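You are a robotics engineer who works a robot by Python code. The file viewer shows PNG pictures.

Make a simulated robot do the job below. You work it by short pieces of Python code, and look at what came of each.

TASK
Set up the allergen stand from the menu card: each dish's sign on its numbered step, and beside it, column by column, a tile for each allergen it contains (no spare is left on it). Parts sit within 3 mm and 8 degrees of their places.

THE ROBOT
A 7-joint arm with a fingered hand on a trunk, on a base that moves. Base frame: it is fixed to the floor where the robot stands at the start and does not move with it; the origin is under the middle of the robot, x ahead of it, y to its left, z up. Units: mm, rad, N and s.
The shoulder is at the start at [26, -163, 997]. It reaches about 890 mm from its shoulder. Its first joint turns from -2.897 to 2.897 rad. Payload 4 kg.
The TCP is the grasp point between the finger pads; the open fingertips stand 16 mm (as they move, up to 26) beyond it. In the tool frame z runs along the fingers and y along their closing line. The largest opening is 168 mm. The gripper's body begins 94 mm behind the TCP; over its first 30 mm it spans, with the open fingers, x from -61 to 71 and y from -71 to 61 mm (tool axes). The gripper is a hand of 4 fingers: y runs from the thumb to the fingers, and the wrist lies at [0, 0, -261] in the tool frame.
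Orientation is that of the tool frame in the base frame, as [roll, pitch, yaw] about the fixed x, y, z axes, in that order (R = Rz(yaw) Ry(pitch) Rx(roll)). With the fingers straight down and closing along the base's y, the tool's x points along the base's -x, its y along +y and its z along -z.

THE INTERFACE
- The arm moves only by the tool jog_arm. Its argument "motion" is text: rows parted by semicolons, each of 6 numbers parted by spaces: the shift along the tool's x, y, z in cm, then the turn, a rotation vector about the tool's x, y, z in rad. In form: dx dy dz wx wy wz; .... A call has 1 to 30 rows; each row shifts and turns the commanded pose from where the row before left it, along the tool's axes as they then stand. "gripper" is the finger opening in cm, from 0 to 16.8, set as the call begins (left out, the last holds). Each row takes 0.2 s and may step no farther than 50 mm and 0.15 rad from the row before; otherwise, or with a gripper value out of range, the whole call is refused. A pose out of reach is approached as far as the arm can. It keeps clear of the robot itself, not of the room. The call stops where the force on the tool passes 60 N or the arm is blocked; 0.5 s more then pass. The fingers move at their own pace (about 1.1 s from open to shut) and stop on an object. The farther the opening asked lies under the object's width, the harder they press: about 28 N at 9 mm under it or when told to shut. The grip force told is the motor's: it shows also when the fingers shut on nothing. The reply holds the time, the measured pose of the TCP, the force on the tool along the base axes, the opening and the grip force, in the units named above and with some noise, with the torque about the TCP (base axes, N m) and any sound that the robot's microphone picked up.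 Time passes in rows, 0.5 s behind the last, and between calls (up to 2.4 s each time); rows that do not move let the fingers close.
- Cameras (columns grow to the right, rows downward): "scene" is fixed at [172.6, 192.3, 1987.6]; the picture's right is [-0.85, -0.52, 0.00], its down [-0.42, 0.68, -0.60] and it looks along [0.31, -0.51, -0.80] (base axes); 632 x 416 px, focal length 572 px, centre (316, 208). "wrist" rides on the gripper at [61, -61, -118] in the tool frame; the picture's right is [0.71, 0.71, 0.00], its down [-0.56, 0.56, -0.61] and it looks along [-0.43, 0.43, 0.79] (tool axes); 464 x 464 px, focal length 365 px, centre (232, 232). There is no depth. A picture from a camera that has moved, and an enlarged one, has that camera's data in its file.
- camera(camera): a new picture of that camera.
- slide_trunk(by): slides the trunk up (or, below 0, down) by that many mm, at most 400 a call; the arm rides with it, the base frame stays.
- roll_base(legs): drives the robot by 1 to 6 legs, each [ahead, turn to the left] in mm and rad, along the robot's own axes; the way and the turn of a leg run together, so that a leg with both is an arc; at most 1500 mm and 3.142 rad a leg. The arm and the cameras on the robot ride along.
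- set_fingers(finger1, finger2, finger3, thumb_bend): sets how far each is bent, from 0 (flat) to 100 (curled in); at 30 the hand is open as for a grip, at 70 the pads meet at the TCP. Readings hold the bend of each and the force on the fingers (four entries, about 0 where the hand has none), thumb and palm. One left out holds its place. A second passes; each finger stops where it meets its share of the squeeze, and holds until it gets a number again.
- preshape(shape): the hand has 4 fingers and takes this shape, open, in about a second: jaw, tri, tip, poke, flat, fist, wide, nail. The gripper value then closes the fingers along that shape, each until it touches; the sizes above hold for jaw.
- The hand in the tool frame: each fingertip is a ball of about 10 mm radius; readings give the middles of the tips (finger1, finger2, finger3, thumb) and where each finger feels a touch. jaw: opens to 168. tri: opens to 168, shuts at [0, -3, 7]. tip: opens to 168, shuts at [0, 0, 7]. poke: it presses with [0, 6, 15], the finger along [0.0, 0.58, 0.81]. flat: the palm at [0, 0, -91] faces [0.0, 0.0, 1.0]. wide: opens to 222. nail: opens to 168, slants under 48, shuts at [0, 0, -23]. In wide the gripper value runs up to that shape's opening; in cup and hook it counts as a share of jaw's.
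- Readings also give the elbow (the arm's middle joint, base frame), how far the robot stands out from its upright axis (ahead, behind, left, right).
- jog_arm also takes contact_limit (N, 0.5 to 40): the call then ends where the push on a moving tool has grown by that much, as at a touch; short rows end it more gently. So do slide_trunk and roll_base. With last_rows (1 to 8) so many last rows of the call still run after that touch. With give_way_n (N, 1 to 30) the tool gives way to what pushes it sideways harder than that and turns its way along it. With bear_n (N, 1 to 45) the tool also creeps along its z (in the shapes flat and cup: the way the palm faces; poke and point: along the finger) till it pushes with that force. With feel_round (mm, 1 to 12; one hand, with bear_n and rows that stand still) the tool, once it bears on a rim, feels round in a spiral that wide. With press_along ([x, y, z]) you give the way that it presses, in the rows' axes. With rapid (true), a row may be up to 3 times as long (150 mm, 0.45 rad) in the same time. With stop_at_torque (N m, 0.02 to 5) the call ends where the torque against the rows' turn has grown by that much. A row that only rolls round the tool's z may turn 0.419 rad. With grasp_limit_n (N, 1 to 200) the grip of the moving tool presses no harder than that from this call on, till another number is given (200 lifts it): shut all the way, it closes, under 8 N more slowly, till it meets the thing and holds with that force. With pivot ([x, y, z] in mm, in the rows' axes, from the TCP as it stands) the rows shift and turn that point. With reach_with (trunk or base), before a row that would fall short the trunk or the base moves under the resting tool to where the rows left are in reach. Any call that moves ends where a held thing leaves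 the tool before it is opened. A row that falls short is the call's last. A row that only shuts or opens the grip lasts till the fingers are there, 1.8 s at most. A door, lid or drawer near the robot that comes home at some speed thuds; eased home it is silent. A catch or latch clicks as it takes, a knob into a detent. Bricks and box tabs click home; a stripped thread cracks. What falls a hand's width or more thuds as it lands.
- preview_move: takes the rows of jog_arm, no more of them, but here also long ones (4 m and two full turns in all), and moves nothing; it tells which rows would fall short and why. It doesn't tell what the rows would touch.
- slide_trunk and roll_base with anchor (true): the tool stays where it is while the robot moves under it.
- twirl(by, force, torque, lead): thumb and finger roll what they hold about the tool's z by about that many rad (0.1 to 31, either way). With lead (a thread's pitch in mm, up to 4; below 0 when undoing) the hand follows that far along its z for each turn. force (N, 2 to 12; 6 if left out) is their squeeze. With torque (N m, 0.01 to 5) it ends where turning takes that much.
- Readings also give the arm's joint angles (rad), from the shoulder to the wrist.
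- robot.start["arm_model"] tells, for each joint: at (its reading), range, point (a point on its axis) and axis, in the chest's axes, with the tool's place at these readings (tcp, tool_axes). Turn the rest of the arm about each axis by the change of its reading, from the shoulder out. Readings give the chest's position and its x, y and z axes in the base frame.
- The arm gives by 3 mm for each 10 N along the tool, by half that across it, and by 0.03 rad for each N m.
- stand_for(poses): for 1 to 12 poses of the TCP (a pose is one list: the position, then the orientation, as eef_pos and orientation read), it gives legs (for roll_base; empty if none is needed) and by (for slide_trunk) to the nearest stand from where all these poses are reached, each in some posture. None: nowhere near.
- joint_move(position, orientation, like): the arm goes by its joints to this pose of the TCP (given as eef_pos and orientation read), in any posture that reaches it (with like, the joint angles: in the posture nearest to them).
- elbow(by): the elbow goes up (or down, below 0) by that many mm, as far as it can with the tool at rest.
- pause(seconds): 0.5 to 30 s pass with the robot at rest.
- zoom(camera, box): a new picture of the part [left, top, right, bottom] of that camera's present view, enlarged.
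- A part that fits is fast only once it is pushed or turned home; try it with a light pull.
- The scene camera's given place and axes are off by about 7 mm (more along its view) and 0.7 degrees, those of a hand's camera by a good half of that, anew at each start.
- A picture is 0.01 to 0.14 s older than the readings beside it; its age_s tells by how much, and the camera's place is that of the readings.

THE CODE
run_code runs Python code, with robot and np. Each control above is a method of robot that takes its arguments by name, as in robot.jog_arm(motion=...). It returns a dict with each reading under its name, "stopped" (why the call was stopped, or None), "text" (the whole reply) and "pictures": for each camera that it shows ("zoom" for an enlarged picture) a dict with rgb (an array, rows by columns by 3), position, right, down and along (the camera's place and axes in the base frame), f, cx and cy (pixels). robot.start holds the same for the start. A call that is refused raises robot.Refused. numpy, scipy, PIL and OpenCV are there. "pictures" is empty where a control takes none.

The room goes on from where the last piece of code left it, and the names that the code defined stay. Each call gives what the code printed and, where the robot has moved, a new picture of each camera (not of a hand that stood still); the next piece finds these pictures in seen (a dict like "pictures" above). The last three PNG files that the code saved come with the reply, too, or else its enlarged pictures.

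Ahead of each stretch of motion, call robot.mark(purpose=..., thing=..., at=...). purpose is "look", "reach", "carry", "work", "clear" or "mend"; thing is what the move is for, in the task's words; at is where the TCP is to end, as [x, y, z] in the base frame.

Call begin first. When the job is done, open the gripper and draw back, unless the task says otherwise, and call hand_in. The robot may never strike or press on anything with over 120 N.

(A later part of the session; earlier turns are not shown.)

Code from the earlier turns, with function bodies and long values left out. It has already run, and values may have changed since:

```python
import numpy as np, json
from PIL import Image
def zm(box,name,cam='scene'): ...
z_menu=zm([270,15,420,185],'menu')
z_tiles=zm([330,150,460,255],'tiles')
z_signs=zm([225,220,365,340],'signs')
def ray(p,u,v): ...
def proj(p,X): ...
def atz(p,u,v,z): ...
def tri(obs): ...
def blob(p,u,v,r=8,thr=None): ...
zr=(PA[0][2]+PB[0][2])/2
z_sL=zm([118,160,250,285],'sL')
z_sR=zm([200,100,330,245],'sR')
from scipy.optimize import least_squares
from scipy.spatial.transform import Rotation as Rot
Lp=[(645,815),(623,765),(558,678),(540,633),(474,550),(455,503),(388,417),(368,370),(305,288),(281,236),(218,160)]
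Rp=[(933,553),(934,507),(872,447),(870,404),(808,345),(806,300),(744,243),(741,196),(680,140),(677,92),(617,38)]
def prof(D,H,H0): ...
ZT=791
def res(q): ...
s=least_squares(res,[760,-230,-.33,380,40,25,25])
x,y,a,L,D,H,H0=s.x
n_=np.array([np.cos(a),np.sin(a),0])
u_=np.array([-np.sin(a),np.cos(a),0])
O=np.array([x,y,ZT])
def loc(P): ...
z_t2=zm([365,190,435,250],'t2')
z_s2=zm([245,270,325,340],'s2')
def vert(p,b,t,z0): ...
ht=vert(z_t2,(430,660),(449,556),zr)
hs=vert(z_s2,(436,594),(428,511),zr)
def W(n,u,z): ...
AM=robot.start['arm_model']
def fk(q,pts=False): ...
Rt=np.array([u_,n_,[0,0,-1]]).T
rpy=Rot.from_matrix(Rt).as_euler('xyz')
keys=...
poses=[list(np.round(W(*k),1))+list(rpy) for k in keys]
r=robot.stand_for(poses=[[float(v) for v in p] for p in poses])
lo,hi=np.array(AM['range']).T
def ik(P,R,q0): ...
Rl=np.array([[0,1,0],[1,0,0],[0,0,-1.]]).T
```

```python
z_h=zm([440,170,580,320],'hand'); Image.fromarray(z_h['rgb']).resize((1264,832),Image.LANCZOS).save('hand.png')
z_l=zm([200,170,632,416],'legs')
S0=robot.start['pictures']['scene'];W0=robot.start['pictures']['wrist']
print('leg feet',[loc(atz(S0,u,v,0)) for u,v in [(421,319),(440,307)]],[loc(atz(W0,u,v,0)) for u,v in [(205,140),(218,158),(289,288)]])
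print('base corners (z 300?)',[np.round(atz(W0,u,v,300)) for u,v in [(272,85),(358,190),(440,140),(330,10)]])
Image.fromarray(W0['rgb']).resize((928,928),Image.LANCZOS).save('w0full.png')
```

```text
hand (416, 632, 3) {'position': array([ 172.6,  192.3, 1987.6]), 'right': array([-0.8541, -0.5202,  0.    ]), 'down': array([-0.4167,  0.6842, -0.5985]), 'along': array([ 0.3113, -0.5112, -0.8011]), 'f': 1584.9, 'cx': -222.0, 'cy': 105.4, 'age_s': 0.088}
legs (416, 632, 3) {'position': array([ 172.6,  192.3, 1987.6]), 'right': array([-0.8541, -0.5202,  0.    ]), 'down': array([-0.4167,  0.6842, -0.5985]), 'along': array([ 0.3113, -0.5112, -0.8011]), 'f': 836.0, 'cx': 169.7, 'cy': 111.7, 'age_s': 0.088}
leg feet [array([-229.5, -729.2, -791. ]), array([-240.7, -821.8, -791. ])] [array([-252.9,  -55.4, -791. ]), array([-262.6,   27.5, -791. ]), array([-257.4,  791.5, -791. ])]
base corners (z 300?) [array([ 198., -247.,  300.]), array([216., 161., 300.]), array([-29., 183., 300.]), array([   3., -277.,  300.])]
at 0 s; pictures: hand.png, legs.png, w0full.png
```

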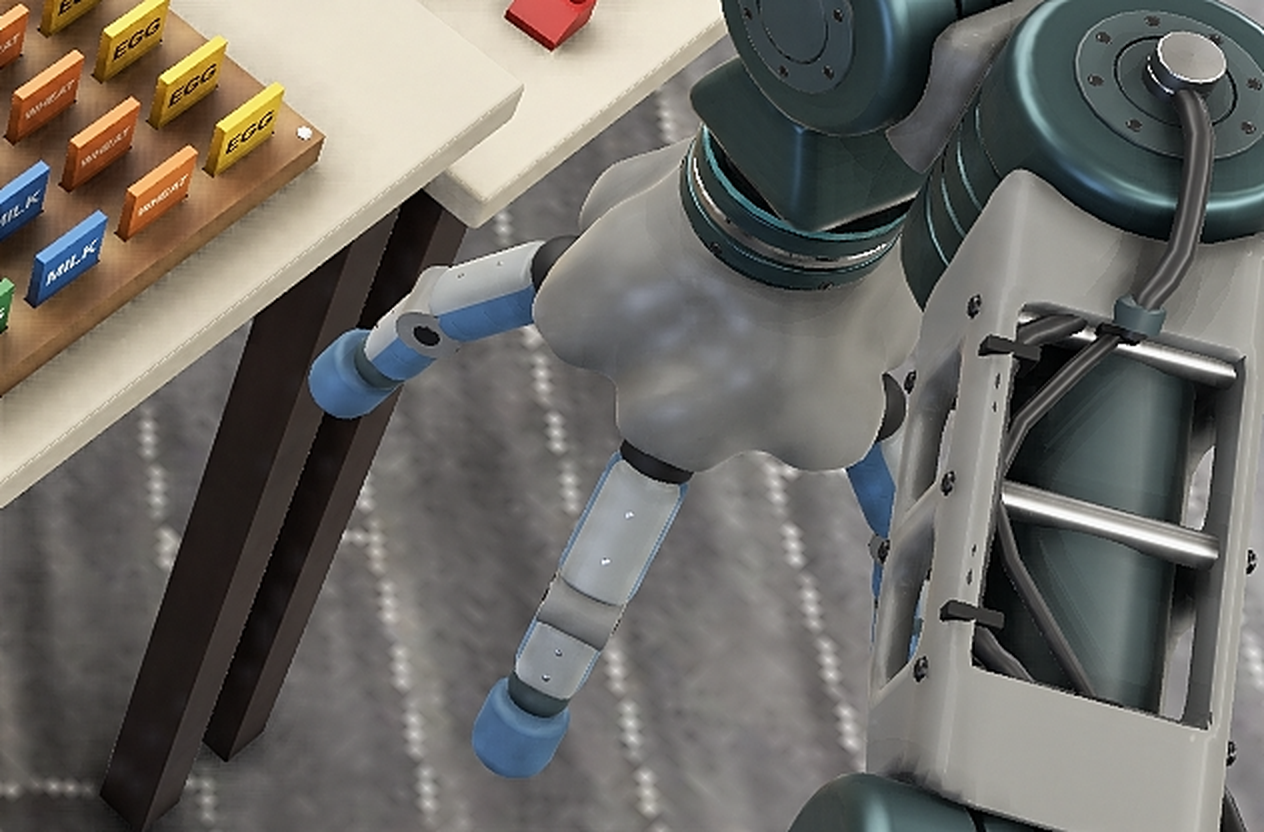

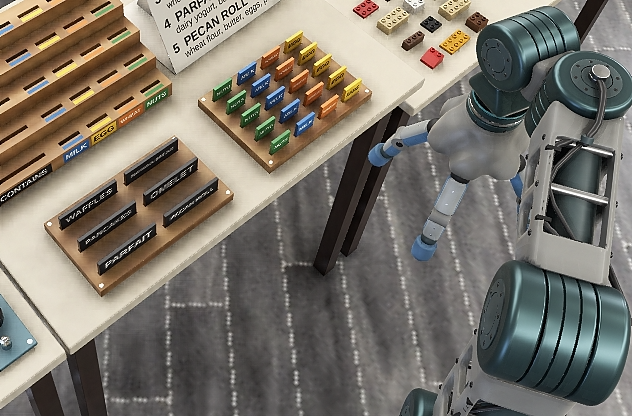

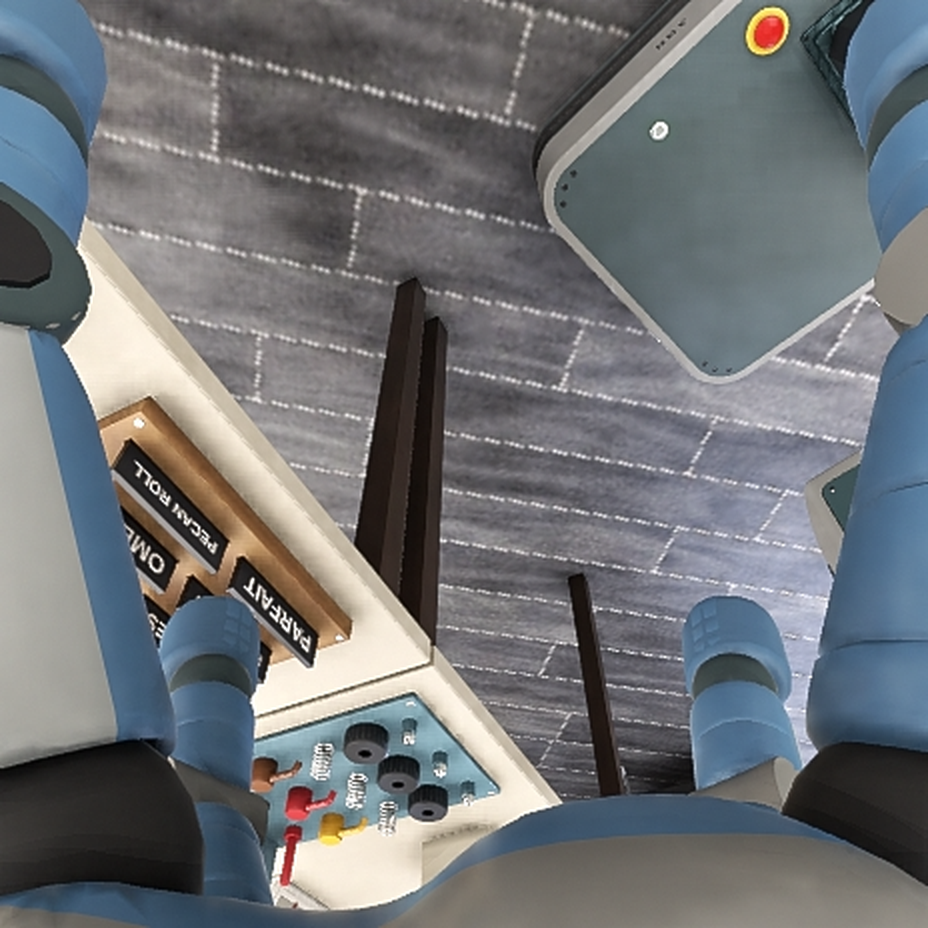

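```python
last=robot.start
def Rof(r): return Rot.from_euler('xyz',r['orientation']).as_matrix()
def rowtxt(rows): return '; '.join(' '.join('%.5f'%v for v in r) for r in rows)
def rel(P0,R0,P1,R1): return list(R0.T@(P1-P0)/10)+list(Rot.from_matrix(R0.T@R1).as_rotvec())
P0=np.array(last['eef_pos']);R0=Rof(last)
keys=[(-209,-145,48),(-209,-274,48),(-215,-465,48),(-215,-640,48),(-107,-640,48),(17,-90,67),(197.5,-90,187),(197.5,-90,220),(197.5,-312,187),(197.5,-312,220),(108,-372,160)]
for c in ([235,-264],[215,-264]):
    print('base',c)
    for k in keys:
        Pm=np.array([350,-150,1100.]);P1=W(*k)-np.array(c+[0])
        r=robot.preview_move(motion=rowtxt([rel(P0,R0,Pm,Rt),rel(Pm,Rt,P1,Rt)]))
        print(k,np.round(P1),r['text'])
for sub in ([0,6,7],[0,3,7,9],[7,9],[0,3]):
    r=robot.stand_for(poses=[[float(v) for v in list(W(*keys[i]))+list(rpy)] for i in sub]);print(sub,r['text'])
```

```text
base [235, -264]
(-209, -145, 48) [307. -25. 839.] every row is in reach
fingertips at the last pose, as now bent (base frame): [[338.0, 63.0, 831.0], [396.0, -55.0, 830.0], [277.0, -112.0, 830.0], [220.0, 6.0, 831.0]]
(-209, -274, 48) [ 265. -147.  839.] would fall short: row 2 (row 2: the arm would meet the robot's body; short by 46.0 mm and 0.0 rad; the last pose is in reach with the trunk moved by -100.0 mm; with reach_with the robot looks for a place from which the rows are in reach)
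fingertips at the last pose, as now bent (base frame): [[296.0, -58.0, 830.0], [353.0, -177.0, 830.0], [235.0, -234.0, 830.0], [178.0, -116.0, 831.0]]
(-215, -465, 48) [ 197. -326.  839.] every row is in reach
fingertips at the last pose, as now bent (base frame): [[228.0, -237.0, 830.0], [285.0, -355.0, 830.0], [167.0, -413.0, 830.0], [109.0, -294.0, 831.0]]
(-215, -640, 48) [ 140. -491.  839.] every row is in reach
fingertips at the last pose, as now bent (base frame): [[170.0, -402.0, 830.0], [227.0, -521.0, 830.0], [109.0, -578.0, 830.0], [52.0, -459.0, 830.0]]
(-107, -640, 48) [ 242. -526.  839.] every row is in reach
fingertips at the last pose, as now bent (base frame): [[272.0, -438.0, 830.0], [329.0, -556.0, 830.0], [211.0, -613.0, 830.0], [154.0, -495.0, 830.0]]
(17, -90, 67) [539. -47. 858.] every row is in reach
fingertips at the last pose, as now bent (base frame): [[570.0, 41.0, 849.0], [627.0, -77.0, 849.0], [509.0, -135.0, 849.0], [452.0, -16.0, 849.0]]
(197.5, -90, 187) [ 710. -106.  978.] every row is in reach
fingertips at the last pose, as now bent (base frame): [[741.0, -18.0, 969.0], [798.0, -137.0, 969.0], [680.0, -194.0, 969.0], [622.0, -76.0, 969.0]]
(197.5, -90, 220) [ 710. -106. 1011.] every row is in reach
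fingertips at the last pose, as now bent (base frame): [[741.0, -18.0, 1002.0], [798.0, -137.0, 1002.0], [680.0, -194.0, 1002.0], [622.0, -76.0, 1002.0]]
(197.5, -312, 187) [ 637. -316.  978.] every row is in reach
fingertips at the last pose, as now bent (base frame): [[668.0, -228.0, 969.0], [725.0, -346.0, 968.0], [607.0, -404.0, 969.0], [549.0, -285.0, 969.0]]
(197.5, -312, 220) [ 637. -316. 1011.] every row is in reach
fingertips at the last pose, as now bent (base frame): [[668.0, -228.0, 1002.0], [725.0, -347.0, 1001.0], [607.0, -404.0, 1002.0], [549.0, -285.0, 1002.0]]
(108, -372, 160) [ 533. -344.  951.] every row is in reach
fingertips at the last pose, as now bent (base frame): [[563.0, -255.0, 942.0], [621.0, -374.0, 942.0], [502.0, -431.0, 942.0], [445.0, -313.0, 942.0]]
base [215, -264]
(-209, -145, 48) [327. -25. 839.] every row is in reach
fingertips at the last pose, as now bent (base frame): [[358.0, 63.0, 831.0], [416.0, -55.0, 830.0], [297.0, -112.0, 830.0], [240.0, 6.0, 831.0]]
(-209, -274, 48) [ 285. -147.  839.] every row is in reach
fingertips at the last pose, as now bent (base frame): [[316.0, -58.0, 830.0], [373.0, -177.0, 830.0], [255.0, -234.0, 830.0], [198.0, -116.0, 831.0]]
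(-215, -465, 48) [ 217. -326.  839.] every row is in reach
fingertips at the last pose, as now bent (base frame): [[248.0, -237.0, 830.0], [305.0, -355.0, 830.0], [186.0, -413.0, 830.0], [129.0, -294.0, 830.0]]
(-215, -640, 48) [ 160. -491.  839.] every row is in reach
fingertips at the last pose, as now bent (base frame): [[190.0, -402.0, 830.0], [247.0, -521.0, 830.0], [129.0, -578.0, 830.0], [72.0, -459.0, 830.0]]
(-107, -640, 48) [ 262. -526.  839.] every row is in reach
fingertips at the last pose, as now bent (base frame): [[292.0, -438.0, 830.0], [349.0, -556.0, 830.0], [231.0, -613.0, 830.0], [174.0, -495.0, 830.0]]
(17, -90, 67) [559. -47. 858.] every row is in reach
fingertips at the last pose, as now bent (base frame): [[590.0, 41.0, 849.0], [647.0, -77.0, 849.0], [529.0, -135.0, 849.0], [472.0, -16.0, 849.0]]
(197.5, -90, 187) [ 730. -106.  978.] every row is in reach
fingertips at the last pose, as now bent (base frame): [[761.0, -18.0, 969.0], [818.0, -137.0, 968.0], [700.0, -194.0, 969.0], [642.0, -76.0, 969.0]]
(197.5, -90, 220) [ 730. -106. 1011.] every row is in reach
fingertips at the last pose, as now bent (base frame): [[761.0, -19.0, 1002.0], [818.0, -137.0, 1001.0], [700.0, -194.0, 1002.0], [642.0, -76.0, 1002.0]]
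(197.5, -312, 187) [ 657. -316.  978.] every row is in reach
fingertips at the last pose, as now bent (base frame): [[688.0, -228.0, 969.0], [745.0, -347.0, 968.0], [627.0, -404.0, 968.0], [569.0, -285.0, 969.0]]
(197.5, -312, 220) [ 657. -316. 1011.] every row is in reach
fingertips at the last pose, as now bent (base frame): [[688.0, -228.0, 1002.0], [745.0, -347.0, 1001.0], [627.0, -404.0, 1001.0], [569.0, -285.0, 1002.0]]
(108, -372, 160) [ 553. -344.  951.] every row is in reach
fingertips at the last pose, as now bent (base frame): [[583.0, -255.0, 942.0], [641.0, -374.0, 941.0], [522.0, -431.0, 942.0], [465.0, -313.0, 942.0]]
[0, 6, 7] legs: None
by: None
[0, 3, 7, 9] legs: None
by: None
[7, 9] legs: [[0.0, -0.895], [480.2, 0.0], [0.0, 1.943]]
by: 0.0
[0, 3] legs: [[0.0, -0.785], [212.1, 0.0], [0.0, 0.785]]
by: 0.0
at 0 s; pictures: scene, wrist
```

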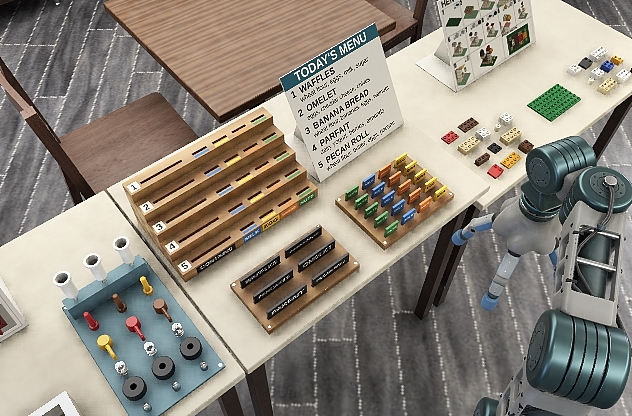

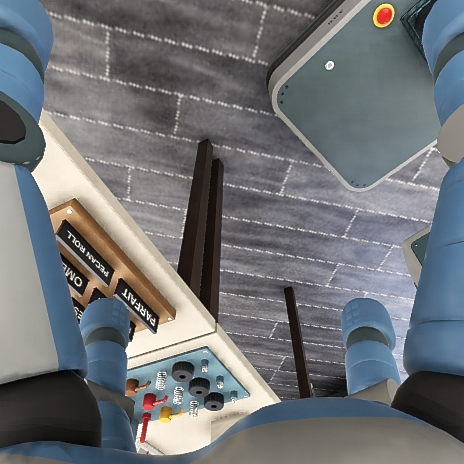

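```python
def Rgrip(n,u): return np.array([(u+n)/2**.5,(n-u)/2**.5,[0,0,-1]]).T
RG=Rgrip(n_,u_)
def Rz(a): return Rot.from_euler('z',a).as_matrix()
def prev(P1,R1):
    Pm=np.array([350,-150,1030.])
    r=robot.preview_move(motion=rowtxt([rel(P0,R0,Pm,RG),rel(Pm,RG,P1,R1)]))
    return r['text'].split('\n')[0]
for c in ([205,-264,0],[215,-264,0],[225,-264,0],[205,-290,0],[215,-290,0],[215,-240,0],[215,-264,-.15]):
    print('base',c)
    for k in [(-209,-274,52),(-209,-274,110),(-209,-145,52),(197.5,-90,225),(197.5,-312,225)]:
        Q=Rz(-c[2]);P1=Q@(W(*k)-np.array(c[:2]+[0]))
        print('  ',k,np.round(P1),prev(P1,Q@RG)[:130])
# menu card top
def f(q):
    n,z=q; return np.r_[proj(z_menu,W(n,-443,z))[0]-[155,153]]
s=least_squares(f,[100,250]);print('card top left',s.x,s.fun)
def f(q):
    n,z=q; return np.r_[proj(z_menu,W(n+16,-773,z))[0]-[390,19]]
s=least_squares(f,[100,250]);print('card top right',s.x,s.fun)
```

```text
base [205, -264, 0]
   (-209, -274, 52) [ 295. -147.  843.] every row is in reach
   (-209, -274, 110) [ 295. -147.  901.] every row is in reach
   (-209, -145, 52) [337. -25. 843.] every row is in reach
   (197.5, -90, 225) [ 740. -106. 1016.] would fall short: row 2 (row 2: the arm can't take that pose from this posture; short by 9.0 mm and 0.0 rad; no clear posture reac
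   (197.5, -312, 225) [ 667. -316. 1016.] would fall short: row 2 (row 2: the arm can't take that pose from this posture; short by 5.0 mm and 0.0 rad; no clear posture reac
base [215, -264, 0]
   (-209, -274, 52) [ 285. -147.  843.] every row is in reach
   (-209, -274, 110) [ 285. -147.  901.] every row is in reach
   (-209, -145, 52) [327. -25. 843.] every row is in reach
   (197.5, -90, 225) [ 730. -106. 1016.] every row is in reach
   (197.5, -312, 225) [ 657. -316. 1016.] every row is in reach
base [225, -264, 0]
   (-209, -274, 52) [ 275. -147.  843.] every row is in reach
   (-209, -274, 110) [ 275. -147.  901.] every row is in reach
   (-209, -145, 52) [317. -25. 843.] every row is in reach
   (197.5, -90, 225) [ 720. -106. 1016.] every row is in reach
   (197.5, -312, 225) [ 647. -316. 1016.] every row is in reach
base [205, -290, 0]
   (-209, -274, 52) [ 295. -121.  843.] every row is in reach
   (-209, -274, 110) [ 295. -121.  901.] every row is in reach
   (-209, -145, 52) [337.   1. 843.] every row is in reach
   (197.5, -90, 225) [ 740.  -80. 1016.] would fall short: row 2 (row 2: the arm can't take that pose from this posture; short by 5.0 mm and 0.0 rad; no clear posture reac
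   (197.5, -312, 225) [ 667. -290. 1016.] every row is in reach
base [215, -290, 0]
   (-209, -274, 52) [ 285. -121.  843.] every row is in reach
   (-209, -274, 110) [ 285. -121.  901.] every row is in reach
   (-209, -145, 52) [327.   1. 843.] every row is in reach
   (197.5, -90, 225) [ 730.  -80. 1016.] every row is in reach
   (197.5, -312, 225) [ 657. -290. 1016.] every row is in reach
base [215, -240, 0]
   (-209, -274, 52) [ 285. -171.  843.] every row is in reach
   (-209, -274, 110) [ 285. -171.  901.] every row is in reach
   (-209, -145, 52) [327. -49. 843.] every row is in reach
   (197.5, -90, 225) [ 730. -130. 1016.] every row is in reach
   (197.5, -312, 225) [ 657. -340. 1016.] would fall short: row 2 (row 2: the arm can't take that pose from this posture; short by 8.0 mm and 0.0 rad; no clear posture reac
base [215, -264, -0.15]
   (-209, -274, 52) [ 304. -103.  843.] every row is in reach
   (-209, -274, 110) [ 304. -103.  901.] every row is in reach
   (-209, -145, 52) [328.  24. 843.] every row is in reach
   (197.5, -90, 225) [ 737.    4. 1016.] every row is in reach
   (197.5, -312, 225) [ 697. -214. 1016.] every row is in reach
card top left [191.97696829 259.0795067 ] [3.64622110e-10 3.36967787e-10]
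card top right [183.01760887 264.20118946] [3.15480975e-11 4.88853402e-12]
at 0 s; pictures: scene, wrist
```

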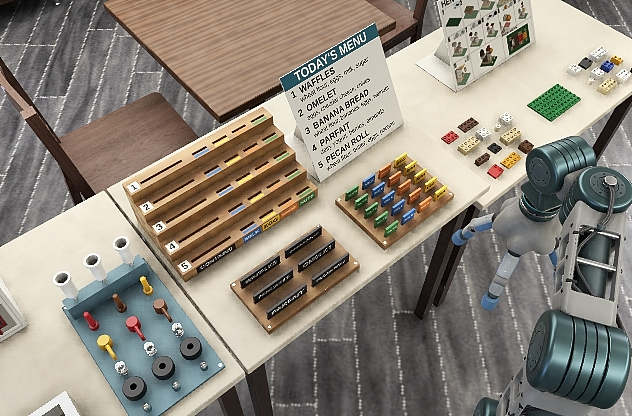

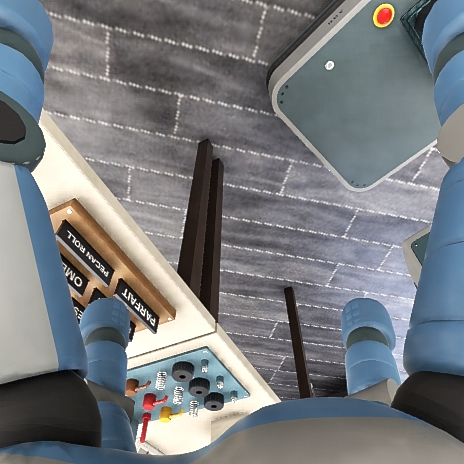

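```python
from scipy.spatial.transform import Slerp
CP=np.array(robot.start['eef_pos']);CR=Rof(robot.start)
LOG=[]
def show(r,keys=('stopped','time_s','eef_pos','orientation','ft_force','width','gripper_force','finger forces','fingertips','joint angles','chest position')):
    print({k:r.get(k) for k in keys})
def smooth_pts(pts,rad):
    # polyline with rounded corners, densely sampled
    pts=[np.array(p,float) for p in pts];out=[pts[0]]
    for i in range(1,len(pts)-1):
        a,b,c=pts[i-1],pts[i],pts[i+1];r=rad[i-1] if hasattr(rad,'__len__') else rad
        l1,l2=np.linalg.norm(b-a),np.linalg.norm(c-b)
        r1=min(r,l1*(0.5 if i>1 else .95));r2=min(r,l2*(0.5 if i<len(pts)-2 else .95))
        s=b+(a-b)*r1/l1;e=b+(c-b)*r2/l2
        for t in np.linspace(0,1,15): out.append((1-t)**2*s+2*t*(1-t)*b+t*t*e)
    out.append(pts[-1]);return np.array(out)
def plan(pts,R1=None,rad=25,vmax=42,acc=14,nmin=1,v0=0,v1=0):
    R1=CR if R1 is None else R1
    d=smooth_pts([CP]+list(pts),rad);s=np.r_[0,np.cumsum(np.linalg.norm(np.diff(d,axis=0),axis=1))];Lt=s[-1]
    ang=np.linalg.norm(Rot.from_matrix(CR.T@R1).as_rotvec())
    N=max(nmin,int(np.ceil(ang/0.13)))
    while True:
        k=np.arange(N);w=np.minimum(np.minimum(v0+acc*(k+.7),v1+acc*(N-k-.3)),vmax)
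        if w.sum()>=Lt and ang*w.max()/w.sum()<0.145: break
        N+=1
    t=np.cumsum(w)/w.sum()
    Ps=np.array([np.interp(t*Lt,s,d[:,i]) for i in range(3)]).T
    Rs=Slerp([0,1],Rot.from_matrix([CR,R1]))(np.clip(t,0,1)).as_matrix()
    return list(zip(Ps,Rs))
def rows_of(seq):
    rows=[];p,r=CP,CR
    for P,R in seq: rows.append(rel(p,r,P,R));p,r=P,R
    return rows
def run(seq,still=0,**kw):
    global CP,CR,last
    rows=rows_of(seq)+[[0]*6]*still
    r=robot.jog_arm(motion=rowtxt(rows),**kw);last=r
    if seq: CP,CR=np.array(seq[-1][0]),np.array(seq[-1][1])
    LOG.append((CP.copy(),CR.copy(),{k:v for k,v in r.items() if k!='pictures'}))
    if r['stopped']: print('STOPPED',r['stopped'])
    return r
BC=np.array([222,-280,0.]);BH=-0.06
Pp=Rz(-BH)@(W(-150,-250,225)-BC);Rp_=Rz(-BH)@RG
seq=plan([Pp],Rp_);print(len(seq),Pp)
print(robot.preview_move(motion=rowtxt(rows_of(seq)))['text'])
robot.mark(purpose='reach',thing='PECAN ROLL sign',at=[float(v) for v in W(-150,-250,225)])
r=run(seq,gripper=3.0);show(r)
V=[r['pictures']]
```

```text
21 [ 348.86593059 -107.00506089 1016.        ]
every row is in reach
fingertips at the last pose, as now bent (base frame): [[431.0, -61.0, 1007.0], [395.0, -188.0, 1007.0], [268.0, -152.0, 1007.0], [304.0, -25.0, 1007.0]]
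{'stopped': None, 'time_s': 5.4, 'eef_pos': [349.3, -107.0, 1013.3], 'orientation': [-3.141, 0.003, 0.512], 'ft_force': [0.4, -1.0, 0.2], 'width': 29.9, 'gripper_force': 0.1, 'finger forces': [0.0, 0.1, 0.0, 0.0, 0.0, 0.0], 'fingertips': [[24.3, 0.5, 5.6], [0.6, 23.7, 6.2], [-24.2, 0.4, 7.6], [0.1, -24.8, 6.6]], 'joint angles': [1.112, -1.309, -0.374, 2.272, 0.002, 1.246, 1.253], 'chest position': [0.1, 0.3, 1076.6]}
at 5 s; pictures: scene, wrist
```

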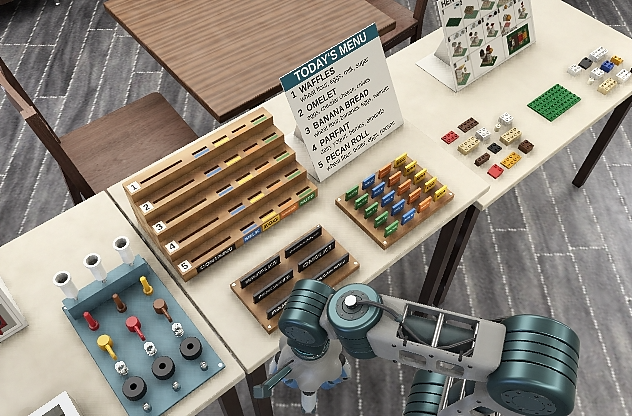

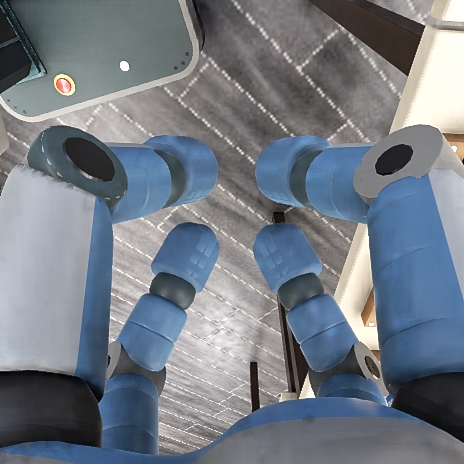

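```python
z_f=zm([120,110,352,342],'fing',cam='wrist')
def toolcam(p):
    # nominal camera in the tool frame, same intrinsics as p
    r=np.array([1,1,0])/2**.5; al=np.array([-.433,.433,.7906]); al/=np.linalg.norm(al)
    return dict(position=np.array([61,-61,-118.]),right=r,along=al,down=np.cross(al,r),f=p['f'],cx=p['cx'],cy=p['cy'])
from PIL import ImageDraw
tc=toolcam(z_f)
im=Image.fromarray(z_f['rgb']).resize((928,928),Image.LANCZOS);d=ImageDraw.Draw(im)
for t in last['fingertips']:
    t=np.array(t);q=proj(tc,t)[0]*2;rr=10*tc['f']/((t-tc['position'])@tc['along'])*2
    d.ellipse([q[0]-rr,q[1]-rr,q[0]+rr,q[1]+rr],outline='red')
im.save('fing.png')
Wp=last['pictures']['wrist'];tw=toolcam(Wp)
def onplane(p,u,v,nrm,dd):
    o,d=ray(p,u,v);nrm=np.array(nrm,float);return o+d*(dd-o@nrm)/(d@nrm)
print('f1 knuckle',onplane(tw,397,160,[0,1,0],-10),'thumb knuckle',onplane(tw,85,160,[1,0,0],10))
print('f2 neck',onplane(tw,302,290,[1,0,0],0),'f2 knuckle',onplane(tw,370,367,[1,0,0],10),'f3 neck',onplane(tw,175,290,[0,1,0],0))
R_=Rof(last);print(R_.T@(Wp['position']-last['eef_pos']),R_.T@Wp['along'],R_.T@Wp['right'])
z_h2=zm([245,290,385,416],'hand2')
```

```text
fing (464, 464, 3) {'position': array([ 371.8,  -22.5, 1132. ]), 'right': array([ 0.9631, -0.2693, -0.0031]), 'down': array([-0.2103, -0.759 ,  0.6162]), 'along': array([-0.1683, -0.5928, -0.7876]), 'f': 730.7, 'cx': 224.0, 'cy': 244.0, 'age_s': 0.073}
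Traceback (most recent call last):
  File "code13", line 13, in <module>
    Wp=last['pictures']['wrist'];tw=toolcam(Wp)
       ~~~~~~~~~~~~~~~~^^^^^^^^^
KeyError: 'wrist'
at 5 s; pictures: fing.png
```

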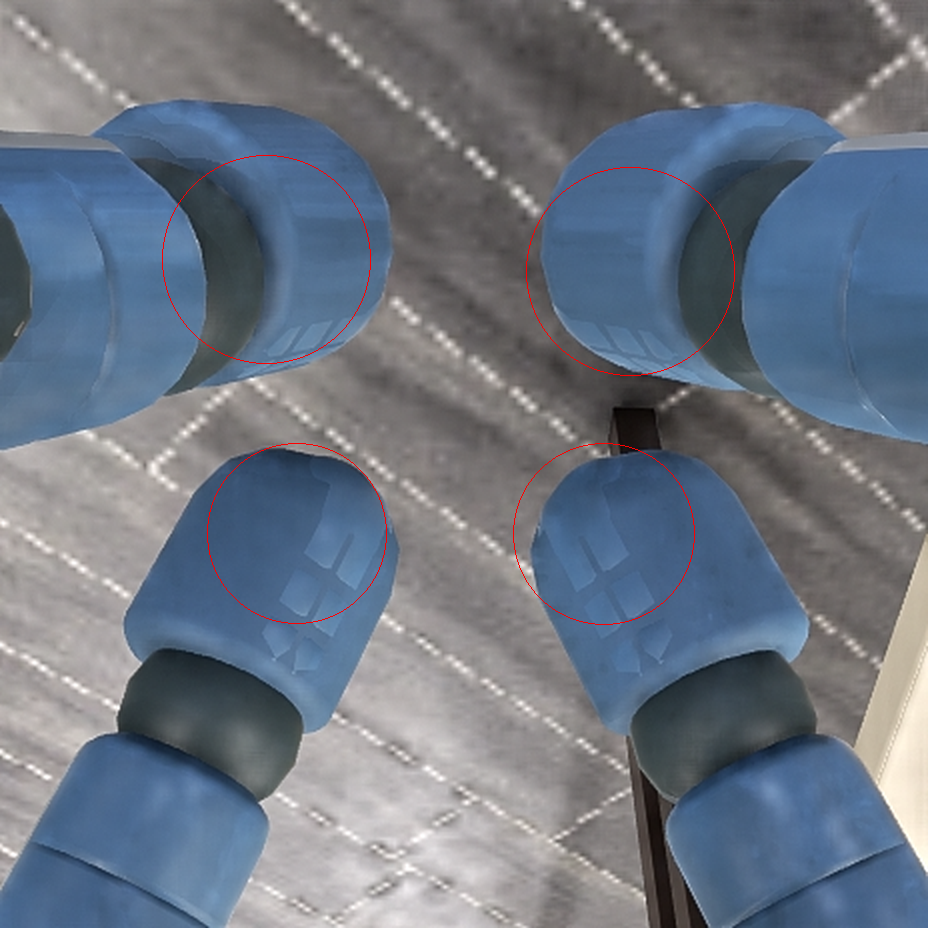

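```python
Wp=seen['wrist'];tw=toolcam(Wp);print(list(last['pictures'].keys()))
def onplane(p,u,v,nrm,dd):
    o,d=ray(p,u,v);nrm=np.array(nrm,float);return o+d*(dd-o@nrm)/(d@nrm)
print('f1 knuckle',onplane(tw,397-4,160,[0,1,0],-10),'thumb knuckle',onplane(tw,85-4,160,[1,0,0],10))
print('f2 neck',onplane(tw,302-4,290,[1,0,0],0),'f2 knuckle',onplane(tw,370-4,367,[1,0,0],10),'f3 neck',onplane(tw,175-4,290,[0,1,0],0))
print('f2 cap base mid',onplane(tc,(712-15)/2,672/2,[1,0,0],0),'end',onplane(tc,(600-15)/2,465/2,[1,0,0],0))
R_=Rof(last);print(R_.T@(Wp['position']-last['eef_pos']),R_.T@Wp['along'],R_.T@Wp['right'])
z_h2=zm([245,290,385,416],'hand2')
```

```text
[]
f1 knuckle [ 60.10255879 -10.         -44.747661  ] thumb knuckle [ 10.         -58.46937069 -42.44244429]
f2 neck [-7.10542736e-15  3.95589489e+01 -1.06511293e+01] f2 knuckle [ 10.          59.58567619 -42.30746035] f3 neck [-35.68545727   0.         -13.22489546]
f2 cap base mid [ 0.         38.38749209 -4.33335271] end [ 0.         22.59566303 18.38662087]
[  60.65675875  -62.71146708 -118.84535967] [-0.43477914  0.43479677  0.78865034] [7.07668414e-01 7.06610794e-01 5.58227038e-04]
hand2 (416, 632, 3) {'position': array([ 172.6,  192.3, 1987.6]), 'right': array([-0.8541, -0.5202,  0.    ]), 'down': array([-0.4167,  0.6842, -0.5985]), 'along': array([ 0.3113, -0.5112, -0.8011]), 'f': 1886.8, 'cx': 319.3, 'cy': -270.7, 'age_s': 0.067}
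at 5 s; pictures: hand2.png
```

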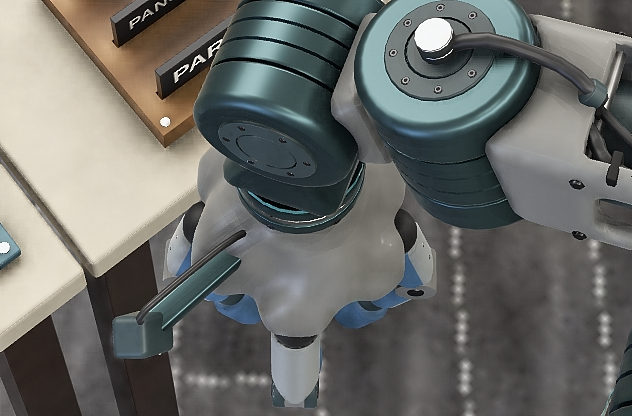

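```python
ch=np.arctan2(BC[1],BC[0]);th1=2*ch-BH;turn=BH-th1
Rr=np.linalg.norm(BC[:2])/(2*np.sin(turn/2));print(th1,turn,Rr*turn)
robot.mark(purpose='reach',thing='PECAN ROLL sign',at=[float(v) for v in W(-150,-250,225)])
r=robot.roll_base(legs=[[0,float(th1)],[float(Rr*turn),float(turn)]]);last=r;print(r['text'])
```

```text
-1.7408519722249076 1.6808519722249076 403.1380340990393
time_s: 14.1
eef_pos: [556.9, -427.0, 1015.1]
orientation: [-3.14, 0.005, 0.422]
ft_force: [0.4, 0.0, 0.3]
torque: [0.0, 0.0, 0.0]
width: 29.9
gripper_force: 0.0
shape: jaw
bend: [63.0, 63.0, 63.0, 63.0]
finger forces: [0.0, 0.0, 0.0, 0.0, 0.1, 0.0]
fingertips: [[24.3, 0.5, 5.6], [0.6, 23.7, 6.2], [-24.2, 0.4, 7.6], [0.1, -24.8, 6.6]]
joint angles: [1.112, -1.304, -0.375, 2.272, -0.002, 1.246, 1.251]
elbow: [277.3, -459.0, 1334.5]
trunk travel left (down, up): [-561.0, 29.0]
robot x, y, heading: [219.7, -288.3, -0.087]
stands out: [419.0, 262.0, 267.0, 267.0]
chest position: [218.9, -290.2, 1076.7]
chest axes: [[0.9959, -0.0908, -0.0004], [0.0908, 0.9959, 0.0], [0.0004, -0.0001, 1.0]]
cut short: leg 2
at 14 s; pictures: scene, wrist
```

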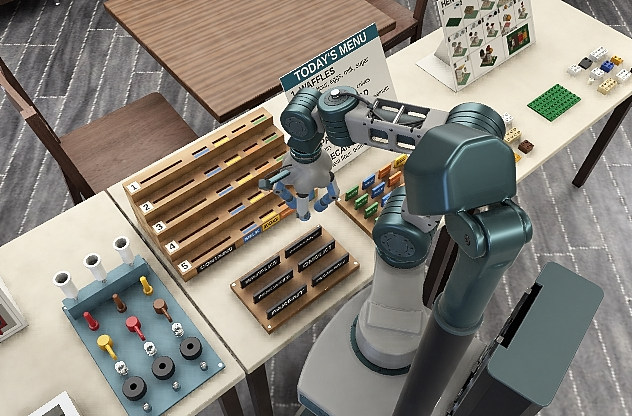

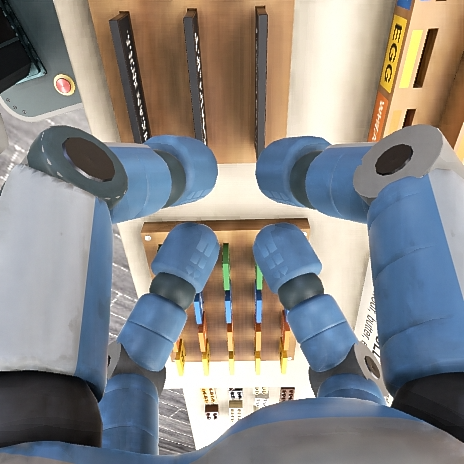

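```python
print(last['stopped'])
for i in range(5):
    r=robot.camera(camera='wrist');p=r['pictures']['wrist'];print(r.get('time_s'),r.get('eef_pos'),r.get('orientation'),p['position'],p['along'],p['right'])
print(r['text'])
hd=-0.0905;cb=np.array([219,-290,0.])
CP=cb+Rz(hd)@Pp;CR=Rz(hd)@Rp_;print(CP,Rot.from_matrix(CR).as_euler('xyz'))
for k in [(-209,-274,52),(-209,-274,110),(-209,-145,52),(197.5,-90,225),(197.5,-312,225),(-178,-640,52),(-178,-523,52)]:
    print(k,robot.preview_move(motion=rowtxt([rel(CP,CR,W(*k),RG)]))['text'].split('\n')[0])
v1=zm([0,0,464,464],'v1',cam='wrist')
v1a=zm([90,0,300,210],'v1a',cam='wrist')
v1b=zm([330,0,464,134],'v1b',cam='wrist')
v1c=zm([130,210,310,390],'v1c',cam='wrist')
for n,p in (('v1a',v1a),('v1b',v1b),('v1c',v1c)): Image.fromarray(p['rgb']).resize((928,928),Image.LANCZOS).save(n+'.png')
```

```text
None
None None None [ 588.4 -345.9 1133.1] [-0.2212 -0.5741 -0.7882] [ 0.9353 -0.3539 -0.0048]
None None None [ 588.4 -345.9 1133.1] [-0.2212 -0.5741 -0.7882] [ 0.9353 -0.3539 -0.0048]
None None None [ 588.4 -345.9 1133.1] [-0.2212 -0.5741 -0.7882] [ 0.9353 -0.3539 -0.0048]
None None None [ 588.4 -345.9 1133.1] [-0.2212 -0.5741 -0.7882] [ 0.9353 -0.3539 -0.0048]
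None None None [ 588.4 -345.9 1133.1] [-0.2212 -0.5741 -0.7882] [ 0.9353 -0.3539 -0.0048]
taken
[ 556.7675114  -428.09644755 1016.        ] [3.14159265 0.         0.42107725]
(-209, -274, 52) every row is in reach
(-209, -274, 110) every row is in reach
(-209, -145, 52) every row is in reach
(197.5, -90, 225) every row is in reach
(197.5, -312, 225) every row is in reach
(-178, -640, 52) every row is in reach
(-178, -523, 52) every row is in reach
v1 (464, 464, 3) {'position': array([ 588.4, -345.9, 1133.1]), 'right': array([ 0.9353, -0.3539, -0.0048]), 'down': array([-0.2762, -0.7383,  0.6153]), 'along': array([-0.2212, -0.5741, -0.7882]), 'f': 365.3, 'cx': 232.0, 'cy': 232.0, 'age_s': 0.073}
v1a (464, 464, 3) {'position': array([ 588.4, -345.9, 1133.1]), 'right': array([ 0.9353, -0.3539, -0.0048]), 'down': array([-0.2762, -0.7383,  0.6153]), 'along': array([-0.2212, -0.5741, -0.7882]), 'f': 807.2, 'cx': 313.8, 'cy': 512.6, 'age_s': 0.073}
v1b (464, 464, 3) {'position': array([ 588.4, -345.9, 1133.1]), 'right': array([ 0.9353, -0.3539, -0.0048]), 'down': array([-0.2762, -0.7383,  0.6153]), 'along': array([-0.2212, -0.5741, -0.7882]), 'f': 1265.1, 'cx': -339.3, 'cy': 803.3, 'age_s': 0.073}
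v1c (464, 464, 3) {'position': array([ 588.4, -345.9, 1133.1]), 'right': array([ 0.9353, -0.3539, -0.0048]), 'down': array([-0.2762, -0.7383,  0.6153]), 'along': array([-0.2212, -0.5741, -0.7882]), 'f': 941.8, 'cx': 262.9, 'cy': 56.7, 'age_s': 0.073}
at 14 s; pictures: scene, wrist, v1a.png, v1b.png, v1c.png
```

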